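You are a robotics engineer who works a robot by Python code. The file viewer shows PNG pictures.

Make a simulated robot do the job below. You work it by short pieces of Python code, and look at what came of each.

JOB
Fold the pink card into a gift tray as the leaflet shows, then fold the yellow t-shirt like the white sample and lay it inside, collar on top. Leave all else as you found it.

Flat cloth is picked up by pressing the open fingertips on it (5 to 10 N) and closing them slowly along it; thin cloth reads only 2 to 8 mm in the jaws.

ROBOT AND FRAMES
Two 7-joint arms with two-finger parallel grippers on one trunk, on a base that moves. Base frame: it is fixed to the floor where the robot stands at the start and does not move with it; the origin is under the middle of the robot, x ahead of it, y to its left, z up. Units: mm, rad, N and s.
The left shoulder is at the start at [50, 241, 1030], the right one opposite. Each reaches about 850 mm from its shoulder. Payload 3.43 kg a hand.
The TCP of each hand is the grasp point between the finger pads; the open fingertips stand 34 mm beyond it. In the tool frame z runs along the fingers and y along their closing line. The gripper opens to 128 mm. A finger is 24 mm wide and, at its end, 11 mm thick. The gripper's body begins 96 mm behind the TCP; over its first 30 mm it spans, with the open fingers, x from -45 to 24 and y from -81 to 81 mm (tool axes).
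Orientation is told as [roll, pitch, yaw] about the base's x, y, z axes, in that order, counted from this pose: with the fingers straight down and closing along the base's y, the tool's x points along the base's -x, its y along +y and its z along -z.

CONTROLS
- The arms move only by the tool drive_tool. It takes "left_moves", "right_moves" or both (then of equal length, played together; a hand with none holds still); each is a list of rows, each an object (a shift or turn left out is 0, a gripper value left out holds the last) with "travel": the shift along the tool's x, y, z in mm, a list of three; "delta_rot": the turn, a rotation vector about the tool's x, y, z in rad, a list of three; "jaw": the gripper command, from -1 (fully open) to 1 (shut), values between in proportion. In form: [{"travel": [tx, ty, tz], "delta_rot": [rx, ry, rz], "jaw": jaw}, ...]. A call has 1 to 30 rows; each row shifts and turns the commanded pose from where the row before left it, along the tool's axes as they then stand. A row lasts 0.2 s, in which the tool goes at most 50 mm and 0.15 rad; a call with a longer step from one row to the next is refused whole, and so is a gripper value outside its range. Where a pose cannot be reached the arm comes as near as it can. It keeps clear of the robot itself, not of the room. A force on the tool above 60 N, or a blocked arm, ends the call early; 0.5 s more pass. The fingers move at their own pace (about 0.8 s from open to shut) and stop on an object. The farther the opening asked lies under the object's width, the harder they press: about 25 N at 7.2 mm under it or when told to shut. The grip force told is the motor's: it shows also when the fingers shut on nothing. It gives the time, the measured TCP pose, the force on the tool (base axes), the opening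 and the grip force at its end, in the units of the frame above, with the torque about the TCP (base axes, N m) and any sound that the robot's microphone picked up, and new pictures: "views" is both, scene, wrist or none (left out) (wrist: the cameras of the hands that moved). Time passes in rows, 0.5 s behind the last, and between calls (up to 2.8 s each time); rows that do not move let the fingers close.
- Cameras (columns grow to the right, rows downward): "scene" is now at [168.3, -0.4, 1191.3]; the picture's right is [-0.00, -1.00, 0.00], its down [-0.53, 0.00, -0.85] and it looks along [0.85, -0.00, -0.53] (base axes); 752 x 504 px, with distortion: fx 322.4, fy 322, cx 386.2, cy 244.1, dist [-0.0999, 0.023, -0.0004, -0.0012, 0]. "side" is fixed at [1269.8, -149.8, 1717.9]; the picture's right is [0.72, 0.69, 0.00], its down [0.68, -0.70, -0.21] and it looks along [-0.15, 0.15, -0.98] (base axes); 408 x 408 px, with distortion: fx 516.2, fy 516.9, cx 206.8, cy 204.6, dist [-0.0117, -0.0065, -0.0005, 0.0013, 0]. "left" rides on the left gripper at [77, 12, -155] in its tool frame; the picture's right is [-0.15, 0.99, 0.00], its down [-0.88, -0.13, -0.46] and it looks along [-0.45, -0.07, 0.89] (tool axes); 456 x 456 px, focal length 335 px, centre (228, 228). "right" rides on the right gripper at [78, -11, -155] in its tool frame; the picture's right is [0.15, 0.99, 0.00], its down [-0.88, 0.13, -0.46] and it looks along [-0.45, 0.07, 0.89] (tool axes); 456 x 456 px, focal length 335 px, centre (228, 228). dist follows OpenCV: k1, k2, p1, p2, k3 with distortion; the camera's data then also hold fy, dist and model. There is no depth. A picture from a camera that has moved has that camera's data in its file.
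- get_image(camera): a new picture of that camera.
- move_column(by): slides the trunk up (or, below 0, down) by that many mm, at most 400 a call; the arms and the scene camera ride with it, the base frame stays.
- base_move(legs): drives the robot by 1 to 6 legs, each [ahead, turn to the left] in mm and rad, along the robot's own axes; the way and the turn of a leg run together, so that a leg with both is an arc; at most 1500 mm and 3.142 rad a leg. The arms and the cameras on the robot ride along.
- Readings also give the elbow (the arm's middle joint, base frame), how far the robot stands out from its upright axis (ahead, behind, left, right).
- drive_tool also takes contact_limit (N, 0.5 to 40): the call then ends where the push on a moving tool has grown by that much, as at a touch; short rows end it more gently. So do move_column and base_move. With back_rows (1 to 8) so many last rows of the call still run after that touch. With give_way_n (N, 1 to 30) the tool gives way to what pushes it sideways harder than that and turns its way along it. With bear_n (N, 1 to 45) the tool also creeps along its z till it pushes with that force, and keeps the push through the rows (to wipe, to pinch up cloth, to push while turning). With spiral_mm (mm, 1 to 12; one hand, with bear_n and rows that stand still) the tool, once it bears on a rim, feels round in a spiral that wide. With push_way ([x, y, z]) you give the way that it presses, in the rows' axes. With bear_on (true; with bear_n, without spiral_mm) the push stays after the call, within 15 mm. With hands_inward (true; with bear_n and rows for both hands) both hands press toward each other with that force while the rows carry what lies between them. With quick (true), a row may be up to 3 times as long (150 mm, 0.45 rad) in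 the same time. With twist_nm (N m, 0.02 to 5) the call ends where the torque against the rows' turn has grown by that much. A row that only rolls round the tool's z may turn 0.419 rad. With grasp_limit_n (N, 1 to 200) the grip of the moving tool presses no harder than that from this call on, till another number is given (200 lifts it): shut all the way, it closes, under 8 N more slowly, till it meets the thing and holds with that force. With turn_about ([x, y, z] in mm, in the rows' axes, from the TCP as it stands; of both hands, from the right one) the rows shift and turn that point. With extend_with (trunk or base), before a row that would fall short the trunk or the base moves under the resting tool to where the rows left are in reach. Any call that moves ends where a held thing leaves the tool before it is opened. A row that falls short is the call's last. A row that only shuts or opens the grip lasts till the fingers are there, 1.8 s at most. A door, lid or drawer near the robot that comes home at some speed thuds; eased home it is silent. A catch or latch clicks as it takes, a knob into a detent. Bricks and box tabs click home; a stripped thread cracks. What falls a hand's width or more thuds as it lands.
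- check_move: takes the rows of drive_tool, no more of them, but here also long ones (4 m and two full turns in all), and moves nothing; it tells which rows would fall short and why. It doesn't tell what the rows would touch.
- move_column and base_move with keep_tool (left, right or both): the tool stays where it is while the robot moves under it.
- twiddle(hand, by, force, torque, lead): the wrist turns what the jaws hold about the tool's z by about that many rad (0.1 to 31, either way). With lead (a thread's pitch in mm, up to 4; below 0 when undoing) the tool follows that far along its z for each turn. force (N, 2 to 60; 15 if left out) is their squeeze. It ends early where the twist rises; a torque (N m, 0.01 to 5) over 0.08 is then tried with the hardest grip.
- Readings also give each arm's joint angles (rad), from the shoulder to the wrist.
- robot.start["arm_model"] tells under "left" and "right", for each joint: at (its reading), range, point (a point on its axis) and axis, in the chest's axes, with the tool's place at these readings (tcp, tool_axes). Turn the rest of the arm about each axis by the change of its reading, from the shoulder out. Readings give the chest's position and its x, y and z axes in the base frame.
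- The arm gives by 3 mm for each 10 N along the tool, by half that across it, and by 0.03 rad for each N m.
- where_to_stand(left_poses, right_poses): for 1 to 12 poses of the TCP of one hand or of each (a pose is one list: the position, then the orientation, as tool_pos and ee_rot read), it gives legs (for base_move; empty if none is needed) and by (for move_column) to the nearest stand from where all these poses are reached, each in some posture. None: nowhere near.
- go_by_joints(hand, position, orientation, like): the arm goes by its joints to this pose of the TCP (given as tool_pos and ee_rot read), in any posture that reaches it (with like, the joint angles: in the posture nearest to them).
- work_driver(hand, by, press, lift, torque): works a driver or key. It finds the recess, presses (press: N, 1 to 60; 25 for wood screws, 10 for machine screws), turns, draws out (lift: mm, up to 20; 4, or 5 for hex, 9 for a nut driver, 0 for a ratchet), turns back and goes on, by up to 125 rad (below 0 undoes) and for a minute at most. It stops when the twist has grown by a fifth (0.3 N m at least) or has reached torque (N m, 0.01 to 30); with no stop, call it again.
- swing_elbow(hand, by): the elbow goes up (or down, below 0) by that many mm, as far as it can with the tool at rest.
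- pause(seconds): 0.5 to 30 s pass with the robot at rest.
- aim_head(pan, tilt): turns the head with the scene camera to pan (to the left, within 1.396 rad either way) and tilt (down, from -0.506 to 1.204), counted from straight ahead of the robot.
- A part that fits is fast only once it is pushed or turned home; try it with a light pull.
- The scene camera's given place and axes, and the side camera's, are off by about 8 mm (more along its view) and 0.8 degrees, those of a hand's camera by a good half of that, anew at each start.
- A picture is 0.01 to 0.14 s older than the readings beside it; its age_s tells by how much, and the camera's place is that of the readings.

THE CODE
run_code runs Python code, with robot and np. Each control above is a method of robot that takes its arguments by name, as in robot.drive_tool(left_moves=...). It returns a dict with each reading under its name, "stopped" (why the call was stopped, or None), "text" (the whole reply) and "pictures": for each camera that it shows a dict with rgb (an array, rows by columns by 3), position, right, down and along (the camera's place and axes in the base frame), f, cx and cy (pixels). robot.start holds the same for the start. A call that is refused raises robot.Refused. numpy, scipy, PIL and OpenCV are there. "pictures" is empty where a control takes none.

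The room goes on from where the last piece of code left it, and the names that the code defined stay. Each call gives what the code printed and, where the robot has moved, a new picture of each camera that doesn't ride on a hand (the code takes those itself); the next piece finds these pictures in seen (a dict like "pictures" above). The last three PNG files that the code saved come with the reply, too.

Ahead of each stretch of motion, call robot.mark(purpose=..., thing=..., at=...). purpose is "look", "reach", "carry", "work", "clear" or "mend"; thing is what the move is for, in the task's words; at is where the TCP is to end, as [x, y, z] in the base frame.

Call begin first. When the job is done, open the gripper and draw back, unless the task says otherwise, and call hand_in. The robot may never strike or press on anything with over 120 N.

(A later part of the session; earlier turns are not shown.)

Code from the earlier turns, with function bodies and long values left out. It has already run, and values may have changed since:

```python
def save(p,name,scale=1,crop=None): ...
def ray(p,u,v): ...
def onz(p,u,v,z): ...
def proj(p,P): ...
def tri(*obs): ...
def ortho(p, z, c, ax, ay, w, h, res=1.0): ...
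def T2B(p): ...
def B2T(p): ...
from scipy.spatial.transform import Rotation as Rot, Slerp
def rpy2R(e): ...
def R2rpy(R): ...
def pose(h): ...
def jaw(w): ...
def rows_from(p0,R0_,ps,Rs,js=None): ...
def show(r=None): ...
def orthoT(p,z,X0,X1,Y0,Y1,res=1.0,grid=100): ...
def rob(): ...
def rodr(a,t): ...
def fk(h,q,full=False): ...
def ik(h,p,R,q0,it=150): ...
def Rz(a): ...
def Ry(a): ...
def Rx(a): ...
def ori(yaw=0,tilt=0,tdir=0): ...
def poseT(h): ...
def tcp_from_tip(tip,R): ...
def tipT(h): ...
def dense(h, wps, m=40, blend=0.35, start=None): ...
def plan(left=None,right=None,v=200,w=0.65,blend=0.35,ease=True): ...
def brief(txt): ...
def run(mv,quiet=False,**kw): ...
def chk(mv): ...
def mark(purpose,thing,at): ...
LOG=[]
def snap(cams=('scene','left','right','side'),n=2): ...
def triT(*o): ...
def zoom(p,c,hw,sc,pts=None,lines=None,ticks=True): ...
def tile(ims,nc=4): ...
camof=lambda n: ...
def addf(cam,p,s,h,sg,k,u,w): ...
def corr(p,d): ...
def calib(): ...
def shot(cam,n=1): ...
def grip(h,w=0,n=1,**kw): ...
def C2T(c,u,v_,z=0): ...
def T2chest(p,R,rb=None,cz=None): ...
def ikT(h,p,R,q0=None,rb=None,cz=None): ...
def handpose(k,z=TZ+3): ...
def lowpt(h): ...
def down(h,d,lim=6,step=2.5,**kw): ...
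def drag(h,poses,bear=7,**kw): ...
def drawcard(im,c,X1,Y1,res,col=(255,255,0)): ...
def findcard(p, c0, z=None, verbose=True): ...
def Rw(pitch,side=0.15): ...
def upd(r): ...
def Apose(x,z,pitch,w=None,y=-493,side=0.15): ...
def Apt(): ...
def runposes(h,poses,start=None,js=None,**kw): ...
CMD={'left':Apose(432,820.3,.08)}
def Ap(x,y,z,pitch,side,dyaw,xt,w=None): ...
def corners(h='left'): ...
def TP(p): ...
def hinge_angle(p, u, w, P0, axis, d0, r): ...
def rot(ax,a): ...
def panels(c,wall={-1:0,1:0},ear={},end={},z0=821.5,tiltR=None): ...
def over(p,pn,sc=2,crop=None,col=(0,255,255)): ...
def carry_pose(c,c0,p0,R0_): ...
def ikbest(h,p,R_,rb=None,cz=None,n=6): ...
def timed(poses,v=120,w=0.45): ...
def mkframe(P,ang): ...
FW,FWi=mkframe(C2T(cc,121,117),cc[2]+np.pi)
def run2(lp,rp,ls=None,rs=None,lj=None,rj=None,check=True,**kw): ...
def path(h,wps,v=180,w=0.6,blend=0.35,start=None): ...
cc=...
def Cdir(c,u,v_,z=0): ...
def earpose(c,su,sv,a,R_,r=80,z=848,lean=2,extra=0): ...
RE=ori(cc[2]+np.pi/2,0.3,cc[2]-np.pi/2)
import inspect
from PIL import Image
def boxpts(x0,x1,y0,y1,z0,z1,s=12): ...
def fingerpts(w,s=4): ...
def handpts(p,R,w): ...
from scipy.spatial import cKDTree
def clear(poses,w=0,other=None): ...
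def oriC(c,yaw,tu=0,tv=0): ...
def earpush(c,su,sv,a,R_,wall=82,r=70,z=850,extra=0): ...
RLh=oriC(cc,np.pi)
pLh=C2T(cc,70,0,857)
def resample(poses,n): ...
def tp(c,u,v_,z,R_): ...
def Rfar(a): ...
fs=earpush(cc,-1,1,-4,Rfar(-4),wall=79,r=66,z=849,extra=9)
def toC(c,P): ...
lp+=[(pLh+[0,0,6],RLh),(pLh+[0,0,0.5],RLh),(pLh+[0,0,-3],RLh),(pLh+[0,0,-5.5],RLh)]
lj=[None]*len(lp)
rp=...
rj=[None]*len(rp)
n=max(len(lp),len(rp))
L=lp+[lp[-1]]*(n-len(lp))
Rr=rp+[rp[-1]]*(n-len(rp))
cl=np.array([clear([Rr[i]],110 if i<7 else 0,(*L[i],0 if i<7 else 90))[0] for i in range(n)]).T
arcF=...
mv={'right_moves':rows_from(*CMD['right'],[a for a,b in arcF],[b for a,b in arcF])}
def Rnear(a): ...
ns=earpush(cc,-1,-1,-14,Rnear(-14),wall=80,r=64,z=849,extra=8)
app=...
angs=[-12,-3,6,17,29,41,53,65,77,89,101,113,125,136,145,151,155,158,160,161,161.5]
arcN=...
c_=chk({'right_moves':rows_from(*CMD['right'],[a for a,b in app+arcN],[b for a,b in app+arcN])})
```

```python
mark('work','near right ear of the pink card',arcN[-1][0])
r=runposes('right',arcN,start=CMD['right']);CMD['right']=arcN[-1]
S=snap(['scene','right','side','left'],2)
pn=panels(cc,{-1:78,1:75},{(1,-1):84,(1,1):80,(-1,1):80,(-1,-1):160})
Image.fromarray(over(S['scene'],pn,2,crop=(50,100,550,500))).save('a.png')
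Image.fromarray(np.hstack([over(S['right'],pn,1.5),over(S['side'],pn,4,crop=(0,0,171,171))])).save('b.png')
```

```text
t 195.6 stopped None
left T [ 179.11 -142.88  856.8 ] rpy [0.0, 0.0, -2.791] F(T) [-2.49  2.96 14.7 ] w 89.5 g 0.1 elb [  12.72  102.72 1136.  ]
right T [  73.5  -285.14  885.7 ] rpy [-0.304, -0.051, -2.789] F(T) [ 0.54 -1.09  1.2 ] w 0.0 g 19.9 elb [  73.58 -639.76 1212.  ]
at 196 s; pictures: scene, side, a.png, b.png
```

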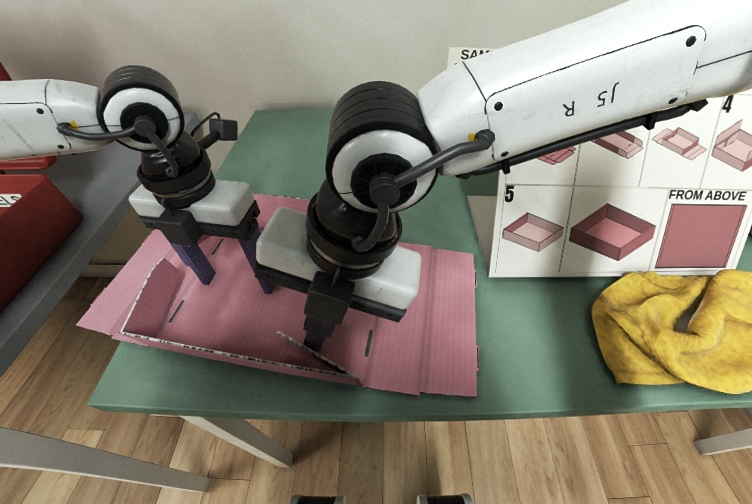

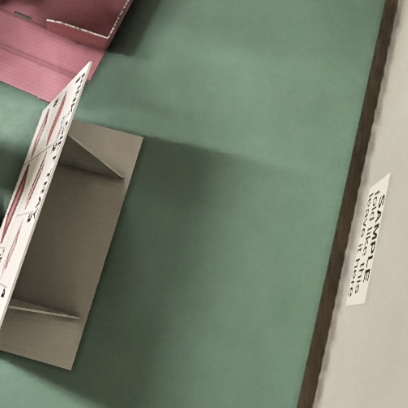

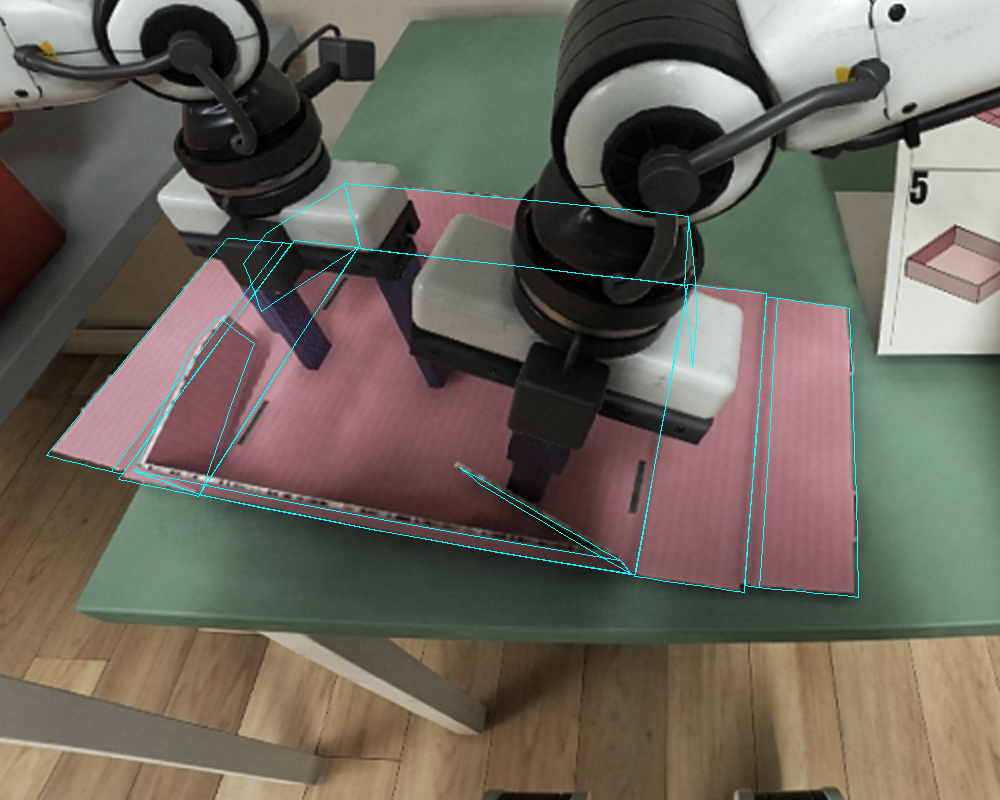

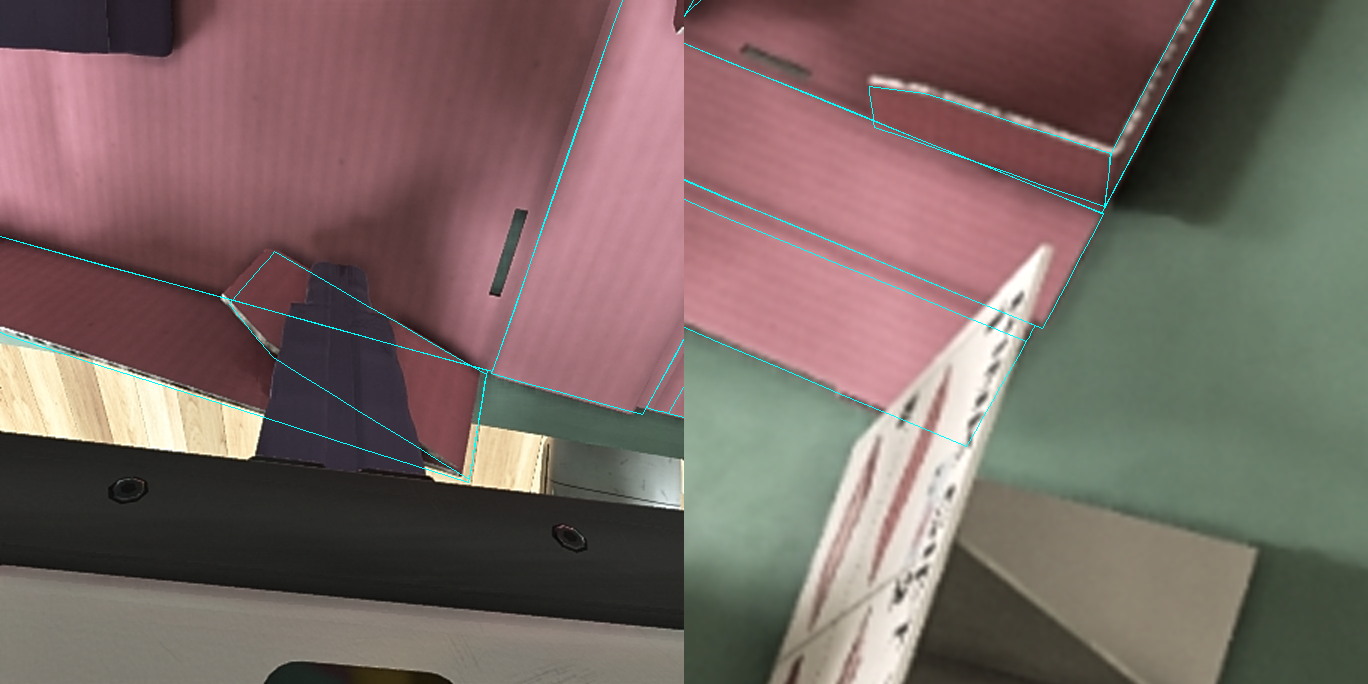

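```python
def endpose(c,su,s,z,w,pitch=0,v_=0,which='outer',yaw=None,tv=0):
    # pad-side bottom edge of the outer or inner finger at s (inward from the end crease), absolute z
    R_=oriC(c,(np.pi if su>0 else -np.pi) if yaw is None else yaw,-su*pitch,tv)
    y=R_[:,1]*np.sign(R_[:,1]@Cdir(c,-su,0))   # inward along the closing line
    q=C2T(c,su*(146.5-s),v_,z)
    return q+y*(w/2 if which=='outer' else -w/2)-34*R_[:,2],R_
RH2=oriC(cc,np.pi/2,-0.3,0.03)
pH2=tcp_from_tip(C2T(cc,42,79,823),RH2);pH2[2]+=823-(pH2+fingerpts(128)@RH2.T)[:,2].min()
print('holder',pH2,toC(cc,pH2+fingerpts(128)[[0,1,132,133]]@RH2.T).round(1))
hov=endpose(cc,-1,-138,826,75,0.06,5)
rp=path('right',[(*tp(cc,-120,-25,902,CMD['right'][1]),None),(hov[0]+[0,0,76]+Cdir(cc,25,0),hov[1],None),(*hov,None)],v=150,w=0.6,blend=0.3,start=CMD['right'])
rj=[None]*len(rp);rj[5]=jaw(75)
lp=[CMD['left']]*3+path('left',[(pLh+[0,0,40]+Cdir(cc,-10,0),oriC(cc,np.pi-0.1),None),(pH2+[0,0,78]+Cdir(cc,10,-4),RH2,None),(pH2+[0,0,8],RH2,None)],v=150,w=0.68,blend=0.3,start=CMD['left'])
lp+=[(pH2+[0,0,1],RH2),(pH2+[0,0,-3],RH2),(pH2+[0,0,-5.5],RH2)]
lj=[None]*len(lp);lj[12]=jaw(128)
n=max(len(lp),len(rp));L=lp+[lp[-1]]*(n-len(lp));Rr=rp+[rp[-1]]*(n-len(rp))
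print(len(lp),len(rp));print(np.array([clear([Rr[i]],0 if i<6 else 75,(*L[i],90 if i<12 else 128))[0] for i in range(n)]).T)
print(clear(L,128).min(0))
# finger clearance to the card's standing panels
def panelpts(pn,keys=None,s=3):
    out=[]
    for k,P in pn.items():
        if keys and not any(k.startswith(x) for x in keys):continue
        for i in range(1,len(P)-1):
            A,B,C=P[0],P[i],P[i+1];m=int(max(np.linalg.norm(B-A),np.linalg.norm(C-A))/s)+2
            a_,b_=np.meshgrid(np.linspace(0,1,m),np.linspace(0,1,m));k_=a_+b_<=1.0001
            out.append(A+a_[k_][:,None]*(B-A)+b_[k_][:,None]*(C-A))
    return np.vstack(out)
pn=panels(cc,{-1:81,1:75},{(1,-1):84,(1,1):80,(-1,1):82,(-1,-1):85});KP=cKDTree(panelpts(pn,['w','e']))
print('L fingers',[int(KP.query(p+fingerpts(90 if i<13 else 128)@R.T)[0].min()) for i,(p,R) in enumerate(L)])
print('R fingers',[int(KP.query(p+fingerpts(0 if i<6 else 75)@R.T)[0].min()) for i,(p,R) in enumerate(Rr)])
print(toC(cc,[p+34*R[:,2] for p,R in L]).round(0).T)
```

```text
holder [ 252.9  -172.19  861.23] [[ 53.2  15.1 823.3]
 [ 53.1   4.1 823. ]
 [ 53.7 143.  827.1]
 [ 53.8 154.  827.4]]
22 10
[[177. 162. 144. 126. 114. 104.  80.  63.  51.  49.  49.  49.  49.  49.  49.  49.  49.  49.  49.  49.  49.  49.]
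 [445. 460. 481. 508. 534. 554. 561. 567. 568. 568. 568. 568. 568. 568. 568. 568. 568. 568. 568. 568. 568. 568.]
 [ 31.  43.  60.  75.  88. 106. 126. 141. 155. 167. 174. 175. 178. 183. 189. 196. 186. 180. 177. 177. 177. 176.]]
[287. 234. 999.]
L fingers [23, 23, 23, 25, 31, 39, 40, 39, 40, 42, 40, 32, 25, 11, 15, 14, 7, 8, 8, 8, 8, 7]
R fingers [34, 30, 24, 11, 18, 32, 18, 24, 31, 35, 35, 35, 35, 35, 35, 35, 35, 35, 35, 35, 35, 35]
[[ 70.  70.  70.  67.  62.  60.  59.  58.  58.  57.  56.  55.  54.  53.  52.  51.  47.  44.  42.  42.  42.  42.]
 [  0.   0.   0.   0.   0.   7.  13.  20.  28.  35.  42.  48.  55.  62.  67.  70.  77.  78.  79.  79.  79.  79.]
 [818. 818. 818. 829. 853. 865. 870. 874. 878. 882. 886. 890. 894. 898. 899. 899. 873. 849. 837. 830. 826. 823.]]
at 196 s; pictures: none, as the robot has not moved
```

```python
lj=[None]*len(lp);lj[8]=jaw(128)
fc=[int(KP.query(p+fingerpts(90 if i<9 else 128)@R.T)[0].min()) for i,(p,R) in enumerate(L)];print(fc)
if min(fc)>=6:
    mark('reach','edge of the right end flap of the pink card',hov[0])
    r=run2(lp,rp,CMD['left'],CMD['right'],lj,rj)
    S=snap(['scene','left','right','side'],2)
    Image.fromarray(over(S['scene'],pn,2,crop=(50,100,550,450))).save('a.png')
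    Image.fromarray(np.hstack([over(S['left'],pn,1.5),over(S['right'],pn,1.5)])).save('b.png')
    Image.fromarray(over(S['side'],pn,4,crop=(0,0,171,171))).save('c.png')
```

```text
[23, 23, 23, 25, 31, 39, 40, 39, 40, 26, 26, 16, 13, 11, 15, 14, 7, 8, 8, 8, 8, 7]
22 rows: every row is in reach
t 200.2 stopped None
left T [ 253.57 -171.8   859.6 ] rpy [-0.016, 0.297, 1.925] F(T) [ 1.95  3.15 12.2 ] w 127.4 g 0.0 elb [  30.57   89.52 1099.  ]
right T [ 135.97 -458.79  861.1 ] rpy [-0.068, -0.002, -2.789] F(T) [0.17 0.93 0.3 ] w 74.8 g 0.2 elb [  42.36 -744.66 1191.  ]
at 200 s; pictures: scene, side, a.png, b.png, c.png
```

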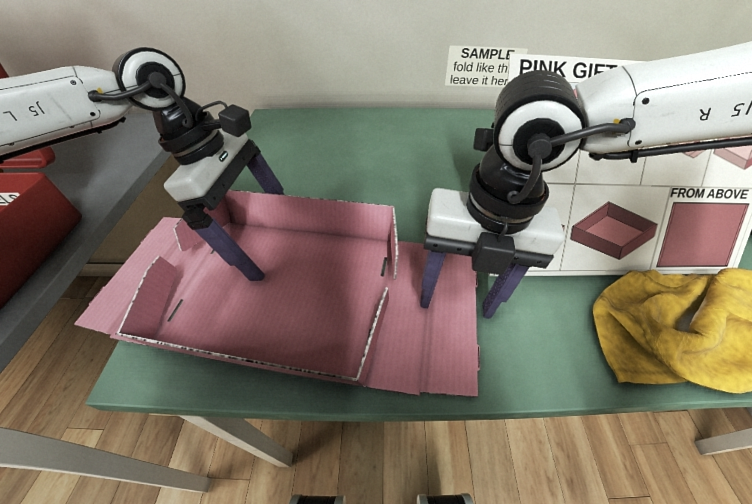

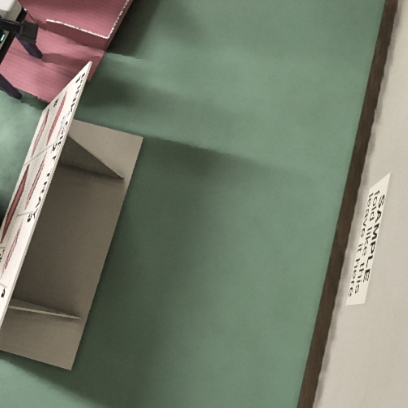

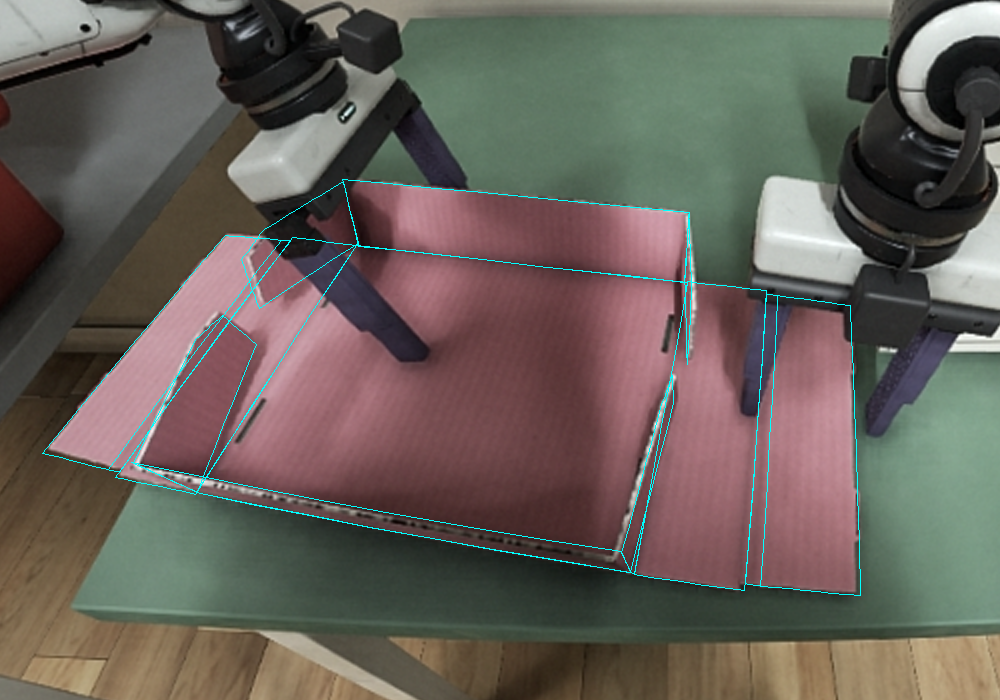

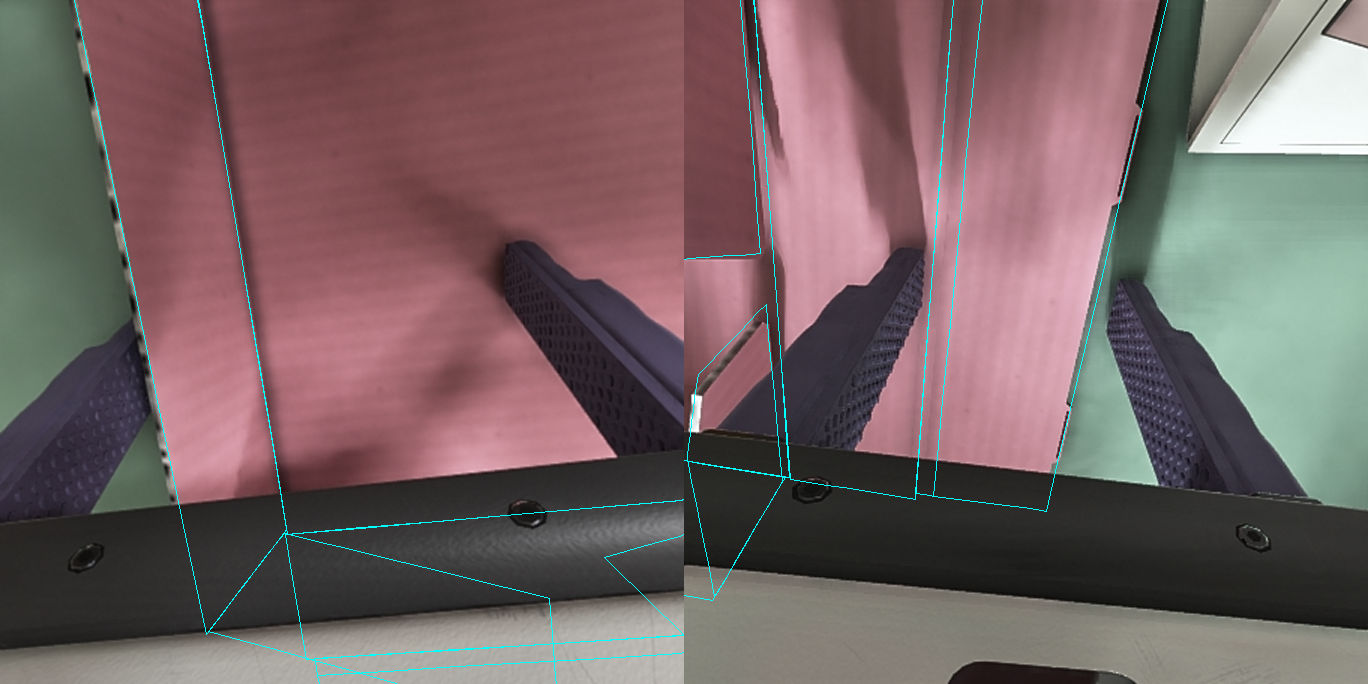

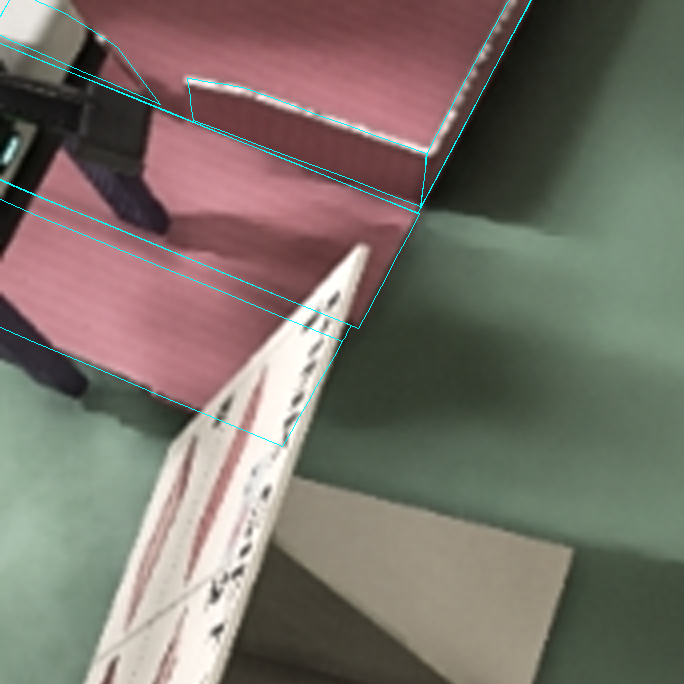

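```python
rp=[endpose(cc,-1,s_,z_,75,0.06,5) for s_,z_ in[(-137,823.5),(-135.5,821.5),(-134,820.6),(-132,820.5),(-130,820.5),(-128,820.5),(-126.5,820.5),(-125.5,820.5),(-125.5,820.5),(-125.5,820.5)]]
lp=[(pH2+[0,0,-5.5-min(i,5)*0.5],RH2) for i in range(10)]
lj=[jaw(w_) for w_ in(120,112,104,96,89,83)]
mark('work','right end flap of the pink card',rp[-1][0])
r=run2(lp,rp,CMD['left'],CMD['right'],lj,None)
S=snap(['scene','left','right'],2)
pn=panels(cc,{-1:77,1:87},{(1,-1):84,(1,1):80,(-1,1):82,(-1,-1):87})
Image.fromarray(over(S['scene'],pn,2,crop=(50,100,550,450))).save('a.png')
Image.fromarray(np.hstack([over(S['left'],pn,1.5),over(S['right'],pn,1.5)])).save('b.png')
print(toC(cc,corners('right')).round(1),toC(cc,corners('left')).round(1))
```

```text
10 rows: every row is in reach
t 202.6 stopped None
left T [ 254.   -173.29  858.8 ] rpy [-0.004, 0.298, 1.923] F(T) [ 3.97  0.79 12.3 ] w 92.8 g 13.6 elb [  32.73   87.2  1099.  ]
right T [ 137.03 -449.56  856.7 ] rpy [-0.049, -0.002, -2.791] F(T) [-1.7  -7.28  4.5 ] w 76.1 g 3.5 elb [  50.53 -729.75 1195.  ]
left_mean force [2.0, 2.34, 12.4]
right_mean force [2.11, -7.06, 4.72]
[[-275.9   16.8  820.9]
 [-275.9   -7.2  820.9]
 [-199.9   16.8  824.6]
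 [-199.8   -7.2  824.6]] [[ 29.6  33.  829.6]
 [ 52.5  33.  822.6]
 [ 29.8 125.8 830. ]
 [ 52.7 125.8 823. ]]
at 205 s; pictures: scene, side, a.png, b.png
```

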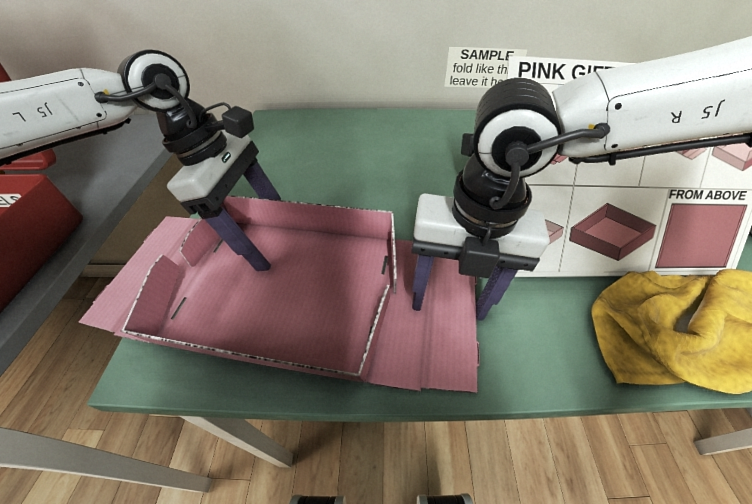

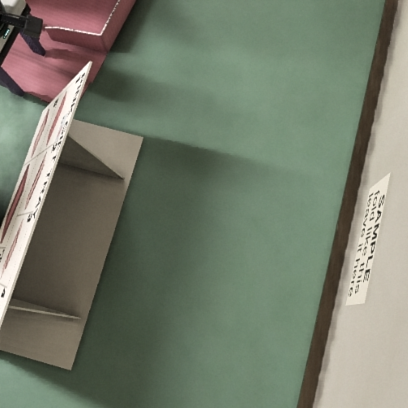

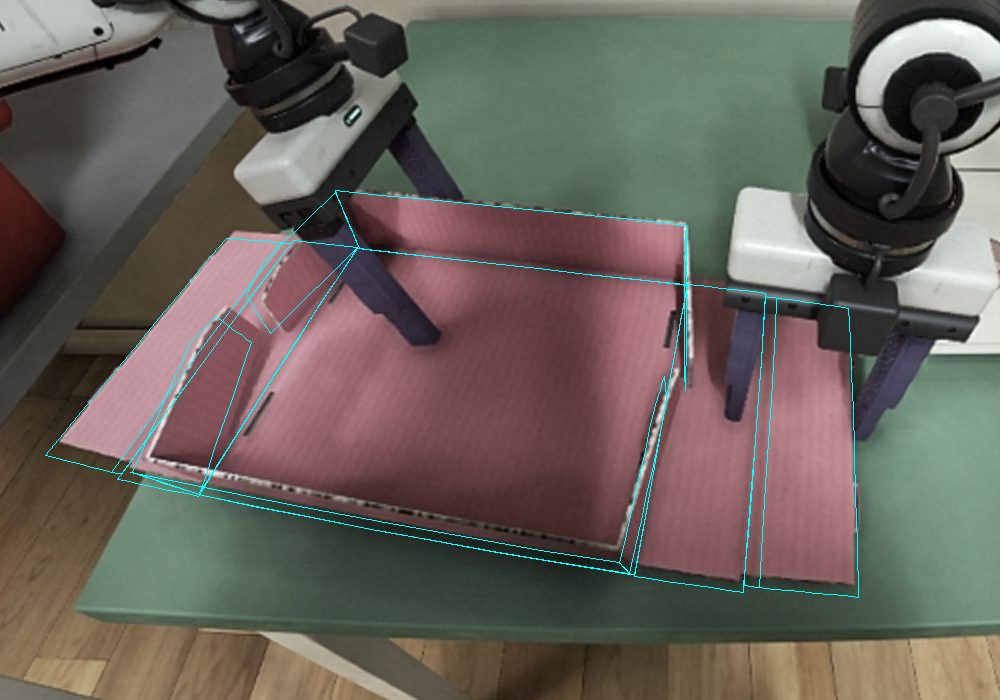

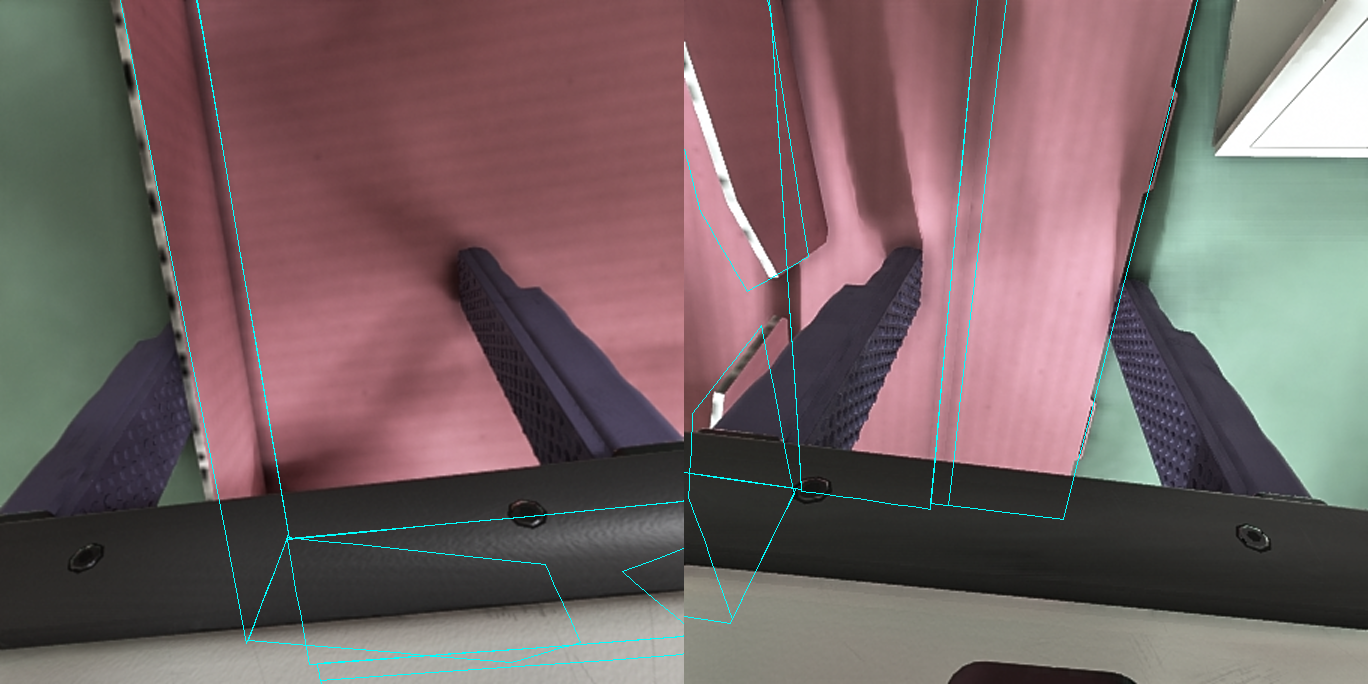

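```python
cc0=np.array(cc,float);cc=np.array([*C2T(cc0,0.5,7.3)[:2],cc0[2]]);print(cc)
def arcA(al,su=-1,v_=-2.3,r0=125.0):
    rr=np.interp(al,[0,22,40,62],[r0,r0,r0-2,r0-7]);a=np.radians(al)
    return endpose(cc,su,-rr*np.cos(a),820.5+rr*np.sin(a),75,np.interp(al,[0,4,28],[0.06,0.07,0.35]),v_)
print(arcA(0)[0],CMD['right'][0])
rp=[arcA(a_) for a_ in[1,2.5,4.5,7,10,13.5,17.5,22,27,33,39,45,51,56,60,62]]
print(clear(rp,75,(*poseT('left'),93)).min(0))
r=runposes('right',rp,start=CMD['right']);CMD['right']=rp[-1]
S=snap(['scene','right','side'],2)
pn=panels(cc,{-1:77,1:86},{(1,-1):84,(1,1):80,(-1,1):82,(-1,-1):87},{-1:(55,8,8)})
Image.fromarray(over(S['scene'],pn,2,crop=(50,100,550,450))).save('a.png')
Image.fromarray(np.hstack([over(S['right'],pn,1.5),over(S['side'],pn,4,crop=(0,0,171,171))])).save('b.png')
```

```text
[ 175.29 -212.6    -0.15]
[ 137.74 -445.71  856.69] [ 137.59 -446.7   856.69]
[ 52. 520. 135.]
t 209.1 stopped None
left T [ 254.63 -172.15  859.3 ] rpy [-0.017, 0.293, 1.918] F(T) [ 1.91  2.03 13.9 ] w 84.7 g 4.4 elb [  31.45   89.04 1100.  ]
right T [ 146.07 -388.72  969.1 ] rpy [-0.356, 0.003, -2.794] F(T) [ 0.47 -0.6   0.4 ] w 74.8 g 0.1 elb [  29.58 -751.34 1212.  ]
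at 209 s; pictures: scene, side, a.png, b.png
```

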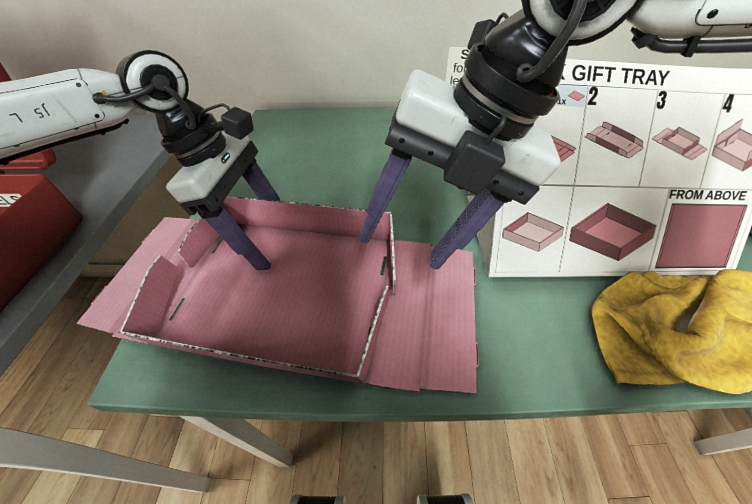

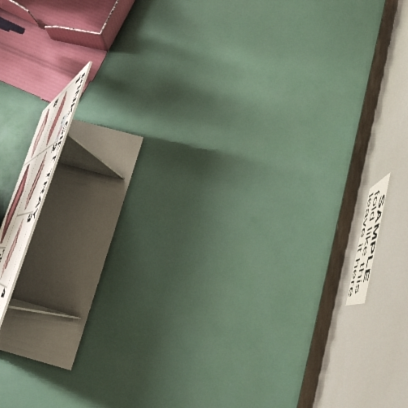

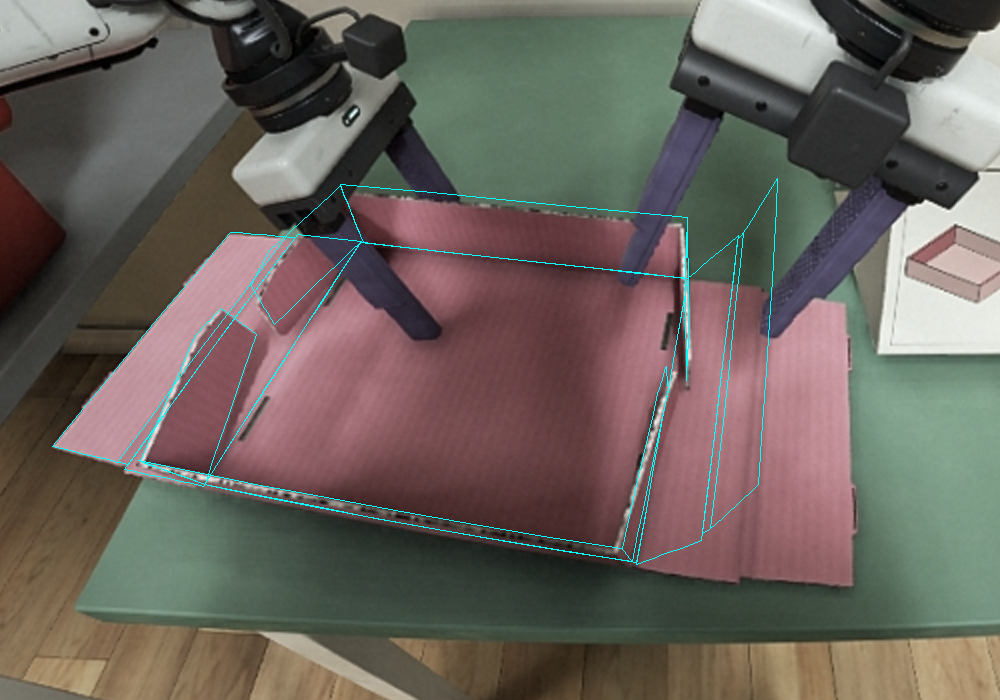

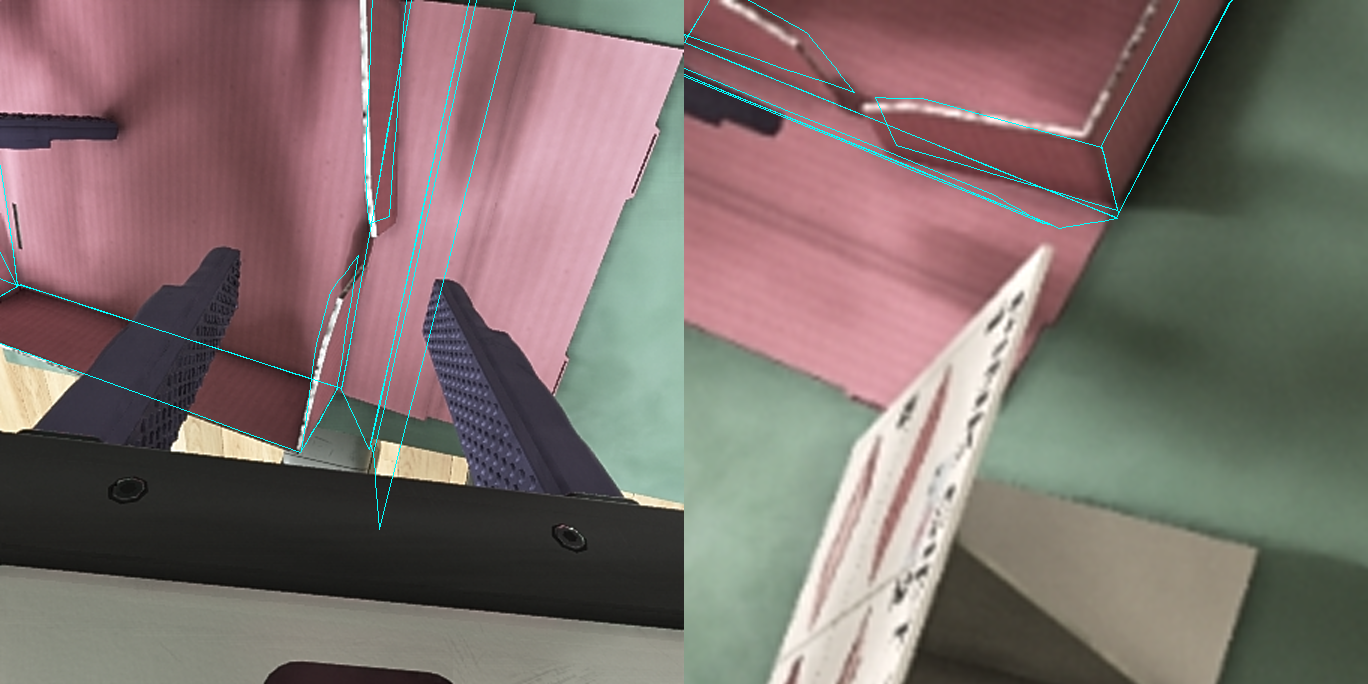

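```python
from scipy.ndimage import map_coordinates, gaussian_filter
from scipy.optimize import least_squares
def pinkness(im):
    f=im.astype(float)+8;return gaussian_filter((f[...,0]-f[...,1])/(f[...,0]+f[...,1]),0.5)
def edgeobs(p,c,segs,rng=7):
    T=TP(p);K=pinkness(p['rgb']);H,W_=K.shape;out=[]
    for (a,b,nrm) in segs:
        for t in np.linspace(0.08,0.92,9):
            q=np.array(a)+t*(np.array(b)-np.array(a));P=C2T(c,*q)
            if (P-T['position'])@T['along']<30: continue
            x0=proj(T,P)[0];x1=proj(T,C2T(c,*(q+0.01*(np.array(b)-np.array(a)))))[0];x2=proj(T,C2T(c,*(q+np.array(nrm))))[0]
            e=(x1-x0)/np.linalg.norm(x1-x0);n_=np.array([-e[1],e[0]]);n_*=np.sign(n_@(x2-x0))
            if not(10<x0[0]<W_-10 and 10<x0[1]<H-10):continue
            s=np.arange(-rng,rng+.01,0.25);pr=map_coordinates(K,[x0[1]+s*n_[1],x0[0]+s*n_[0]],order=1)
            if pr[:6].mean()<0.1 or pr[:6].mean()-pr[-6:].mean()<0.12:continue
            mid=(pr[:6].mean()+pr[-6:].mean())/2;i=np.argmax(pr<mid)
            out.append((q,x0+s[i]*n_,n_))
    return out
def flatsegs(su,L=276.5,z=823):
    return [((su*L,-110,z),(su*L,-84,z),(su,0,0)),((su*L,-42,z),(su*L,42,z),(su,0,0)),((su*L,84,z),(su*L,110,z),(su,0,0))]+[((su*222,sv*113,z),(su*274,sv*113,z),(0,sv,0)) for sv in(1,-1)]+[((su*152,sv*118,z),(su*208,sv*118,z),(0,sv,0)) for sv in(1,-1)]
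def fitcard(ps,c,segs,it=3):
    c=np.array(c,float)
    for k in range(it):
        ob=[(TP(p),edgeobs(p,c,segs,7 if k==0 else 4)) for p in ps]
        f=lambda x:np.array([(proj(T,C2T([x[0],x[1],x[2]/200],*q))[0]-m)@n_ for T,o in ob for q,m,n_ in o])
        r_=least_squares(f,[c[0],c[1],c[2]*200],loss='soft_l1',f_scale=0.5);c=r_.x/[1,1,200]
    return c,len(r_.fun),round(float(np.median(abs(r_.fun))),2)
np.set_printoptions(precision=3,suppress=True,linewidth=200)
for cam,segs in(('scene',flatsegs(1)+flatsegs(-1)),('right',flatsegs(-1)),('side',flatsegs(-1))):
    print(cam,fitcard([S[cam]],cc,segs))
for k in(-3,-2):
    Sx=LOG[k];print(k,'scene',fitcard([Sx['scene']],cc0,flatsegs(1)+flatsegs(-1)),'right',fitcard([Sx['right']],cc0,flatsegs(-1)))
Image.fromarray(np.hstack([zoom(LOG[-2]['right'],(292,205),40,8,ticks=False),zoom(LOG[-3]['right'],(292,205),40,8,ticks=False)])).save('a.png')
Image.fromarray(np.hstack([zoom(LOG[-2]['scene'],(483,305),30,10,ticks=False),zoom(LOG[-3]['scene'],(483,305),30,10,ticks=False)])).save('b.png')
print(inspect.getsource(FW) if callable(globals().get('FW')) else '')
```

```text
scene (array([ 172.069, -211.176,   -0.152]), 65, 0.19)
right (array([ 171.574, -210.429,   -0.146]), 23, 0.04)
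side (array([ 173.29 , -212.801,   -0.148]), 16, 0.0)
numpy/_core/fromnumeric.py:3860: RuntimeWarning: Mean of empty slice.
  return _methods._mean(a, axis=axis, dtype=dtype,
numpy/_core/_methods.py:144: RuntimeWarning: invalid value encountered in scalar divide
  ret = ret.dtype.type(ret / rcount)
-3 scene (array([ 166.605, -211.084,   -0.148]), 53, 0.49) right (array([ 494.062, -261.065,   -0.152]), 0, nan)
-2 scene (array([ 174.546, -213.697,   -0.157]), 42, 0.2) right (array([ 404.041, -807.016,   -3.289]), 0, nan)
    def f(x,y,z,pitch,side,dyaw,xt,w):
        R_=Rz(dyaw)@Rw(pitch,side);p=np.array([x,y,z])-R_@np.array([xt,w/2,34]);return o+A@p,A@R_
at 209 s; pictures: a.png, b.png
```

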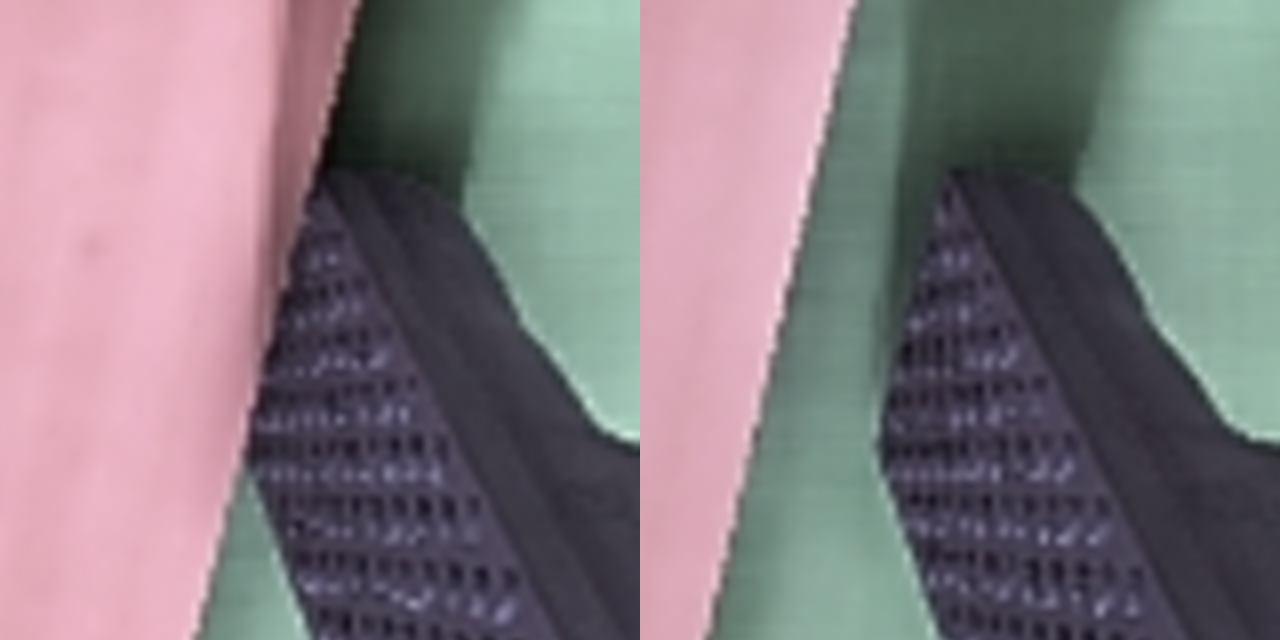

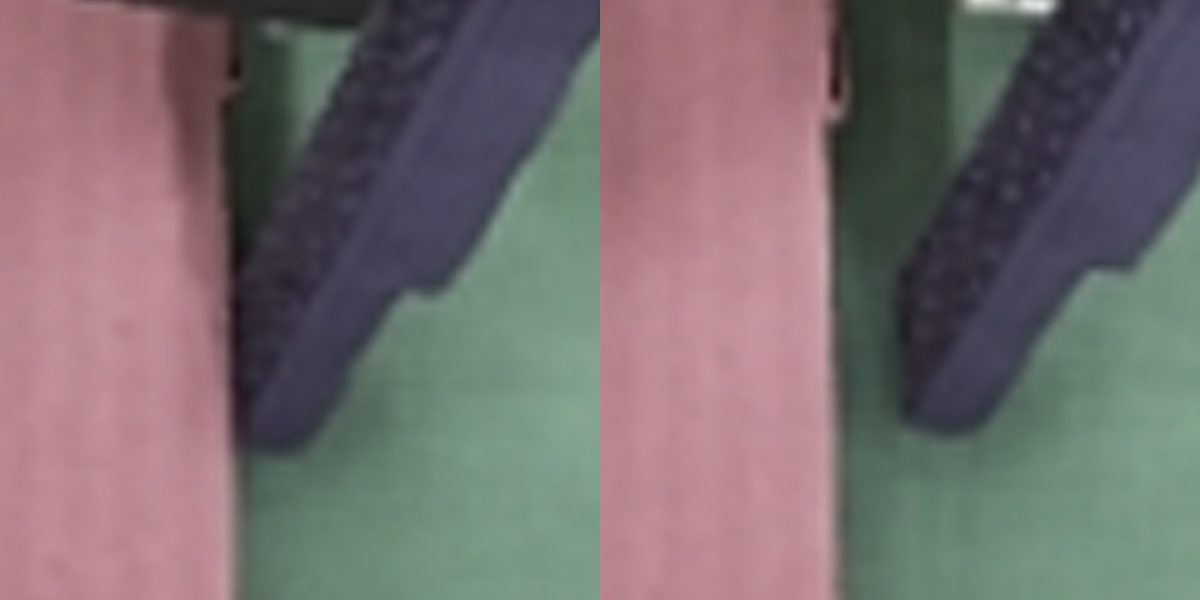

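```python
cc=np.array([172.0,-211.0,-0.149])
def cornerpose(c,su,s,z,w,pitch,side,dyaw,v_):
    R_=oriC(c,(np.pi if su>0 else -np.pi)-su*dyaw,-su*pitch,side)
    y=R_[:,1]*np.sign(R_[:,1]@Cdir(c,-su,0));x=R_[:,0]*np.sign(R_[:,0]@Cdir(c,0,1))
    return C2T(c,su*(146.5-s),v_,z)-12*x+y*w/2-34*R_[:,2],R_
cp=lambda s_,z_,pi_,sd:cornerpose(cc,-1,s_,z_,75,pi_,sd,0.05,22)
app=path('right',[(*cp(-136,845,0.1,0),None),(*cp(-134,825,0.06,0),None)],v=150,w=0.6,blend=0.3,start=CMD['right'])
app+=[cp(s_,z_,0.06,0) for s_,z_ in[(-133,822),(-131.5,821),(-129.5,820.9),(-127.5,820.9),(-126,820.9),(-125,820.9),(-125,820.9),(-125,820.9)]]
RH2b=oriC(cc0,np.pi/2,-0.3,0.04)
lp=[(pH2+[0,0,-8-min(i+1,6)*0.8],Slerp([0,1],Rot.from_matrix([RH2,RH2b]))(min(i+1,6)/6).as_matrix()) for i in range(len(app))]
print(CMD['left'][0],lp[0][0])
lj=[jaw(87)]
mark('mend','right end flap of the pink card',app[-1][0])
r=run2(lp,app,CMD['left'],CMD['right'],lj,None)
S=snap(['scene','right'],2)
print(fitcard([S['scene']],cc,flatsegs(1)+flatsegs(-1)))
print(toC(cc,corners('right')).round(1),toC(cc,corners('left')).round(1))
Image.fromarray(np.hstack([zoom(S['right'],(292,205),40,8,ticks=False),zoom(S['scene'],(483,305),32,10,ticks=False)])).save('a.png')
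```

```text
[ 252.897 -172.194  853.228] [ 252.897 -172.194  852.428]
14 rows: every row is in reach
t 212.4 stopped None
left T [ 255.29  -172.399  859.4  ] rpy [-0.021, 0.295, 1.916] F(T) [ 5.551  2.433 22.8  ] w 86.5 g 0.0 elb [  31.452   89.042 1099.   ]
right T [ 143.938 -449.239  856.9  ] rpy [-0.051, 0.009, -2.744] F(T) [-1.721 -7.723  4.   ] w 76.1 g 3.4 elb [  52.764 -729.832 1190.   ]
left_mean force [3.57, 4.96, 22.72]
right_mean force [2.25, -7.63, 4.07]
(array([ 167.576, -210.875,   -0.144]), 37, 0.23)
[[-275.4   21.6  821.1]
 [-276.5   -2.4  820.9]
 [-199.5   18.1  825. ]
 [-200.6   -5.9  824.8]] [[ 29.2  34.  829.5]
 [ 52.2  34.1 822.5]
 [ 29.1 120.4 831.2]
 [ 52.1 120.6 824.3]]
at 212 s; pictures: scene, side, a.png
```

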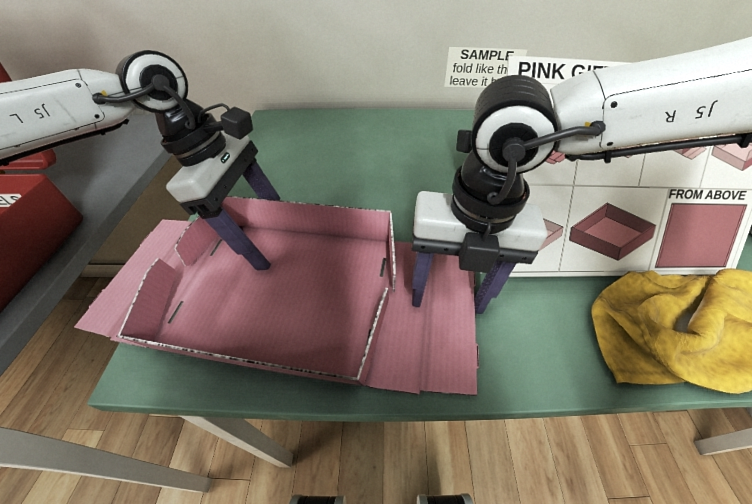

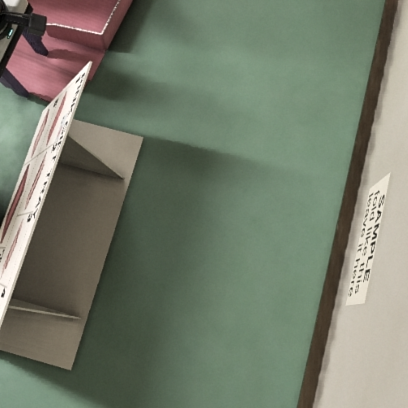

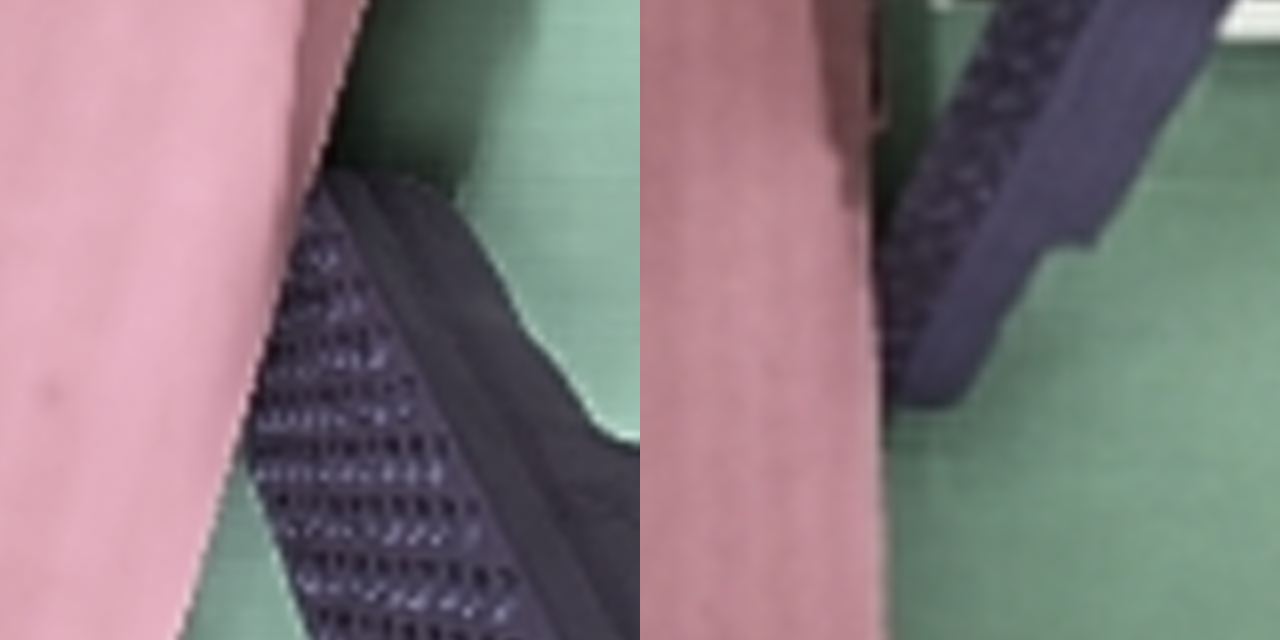

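```python
cc1=cc.copy()
def arcA(al):
    rr=np.interp(al,[0,5,12,24,40,62],[125,123.5,121.5,119.5,118,114]);a=np.radians(al)
    return cornerpose(cc1,-1,-rr*np.cos(a),820.9+rr*np.sin(a),75,np.interp(al,[0,4,10,24],[0.06,0.06,0.17,0.42]),np.interp(al,[0,3.5,10],[0,0,0.3]),0.05,22)
rp=[arcA(a_) for a_ in[0.7,2,3.5,5.5,7.8,10,13,16.5,20,23,24]]
print(clear(rp,75,(*poseT('left'),87)).min(0),[round((p+fingerpts(75)@R.T)[:,2].min(),1) for p,R in rp])
mark('work','right end flap of the pink card',rp[-1][0])
r=runposes('right',rp,start=CMD['right']);CMD['right']=rp[-1]
S=snap(['scene','right','side'],2)
cc=np.array([167.8,-210.8,-0.146])
pn=panels(cc,{-1:77,1:86},{(1,-1):84,(1,1):80,(-1,1):82,(-1,-1):87},{-1:(14,10,10)})
Image.fromarray(over(S['scene'],pn,2,crop=(50,100,550,450))).save('a.png')
Image.fromarray(np.hstack([over(S['right'],pn,1.5),over(S['side'],pn,4,crop=(0,0,171,171))])).save('b.png')
```

```text
[ 43. 557. 159.] [np.float64(821.7), np.float64(824.5), np.float64(827.7), np.float64(829.5), np.float64(831.4), np.float64(833.2), np.float64(838.7), np.float64(845.0), np.float64(851.1), np.float64(856.2), np.float64(857.9)]
t 215.1 stopped None
left T [ 255.514 -172.407  859.2  ] rpy [-0.017, 0.295, 1.916] F(T) [ 3.882  2.093 24.3  ] w 86.7 g 0.1 elb [  31.849   87.684 1099.   ]
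right T [ 133.319 -442.398  909.4  ] rpy [-0.426, 0.318, -2.812] F(T) [-0.672 -1.228  1.3  ] w 74.8 g 0.3 elb [ -11.054 -808.897 1194.   ]
at 215 s; pictures: scene, side, a.png, b.png
```

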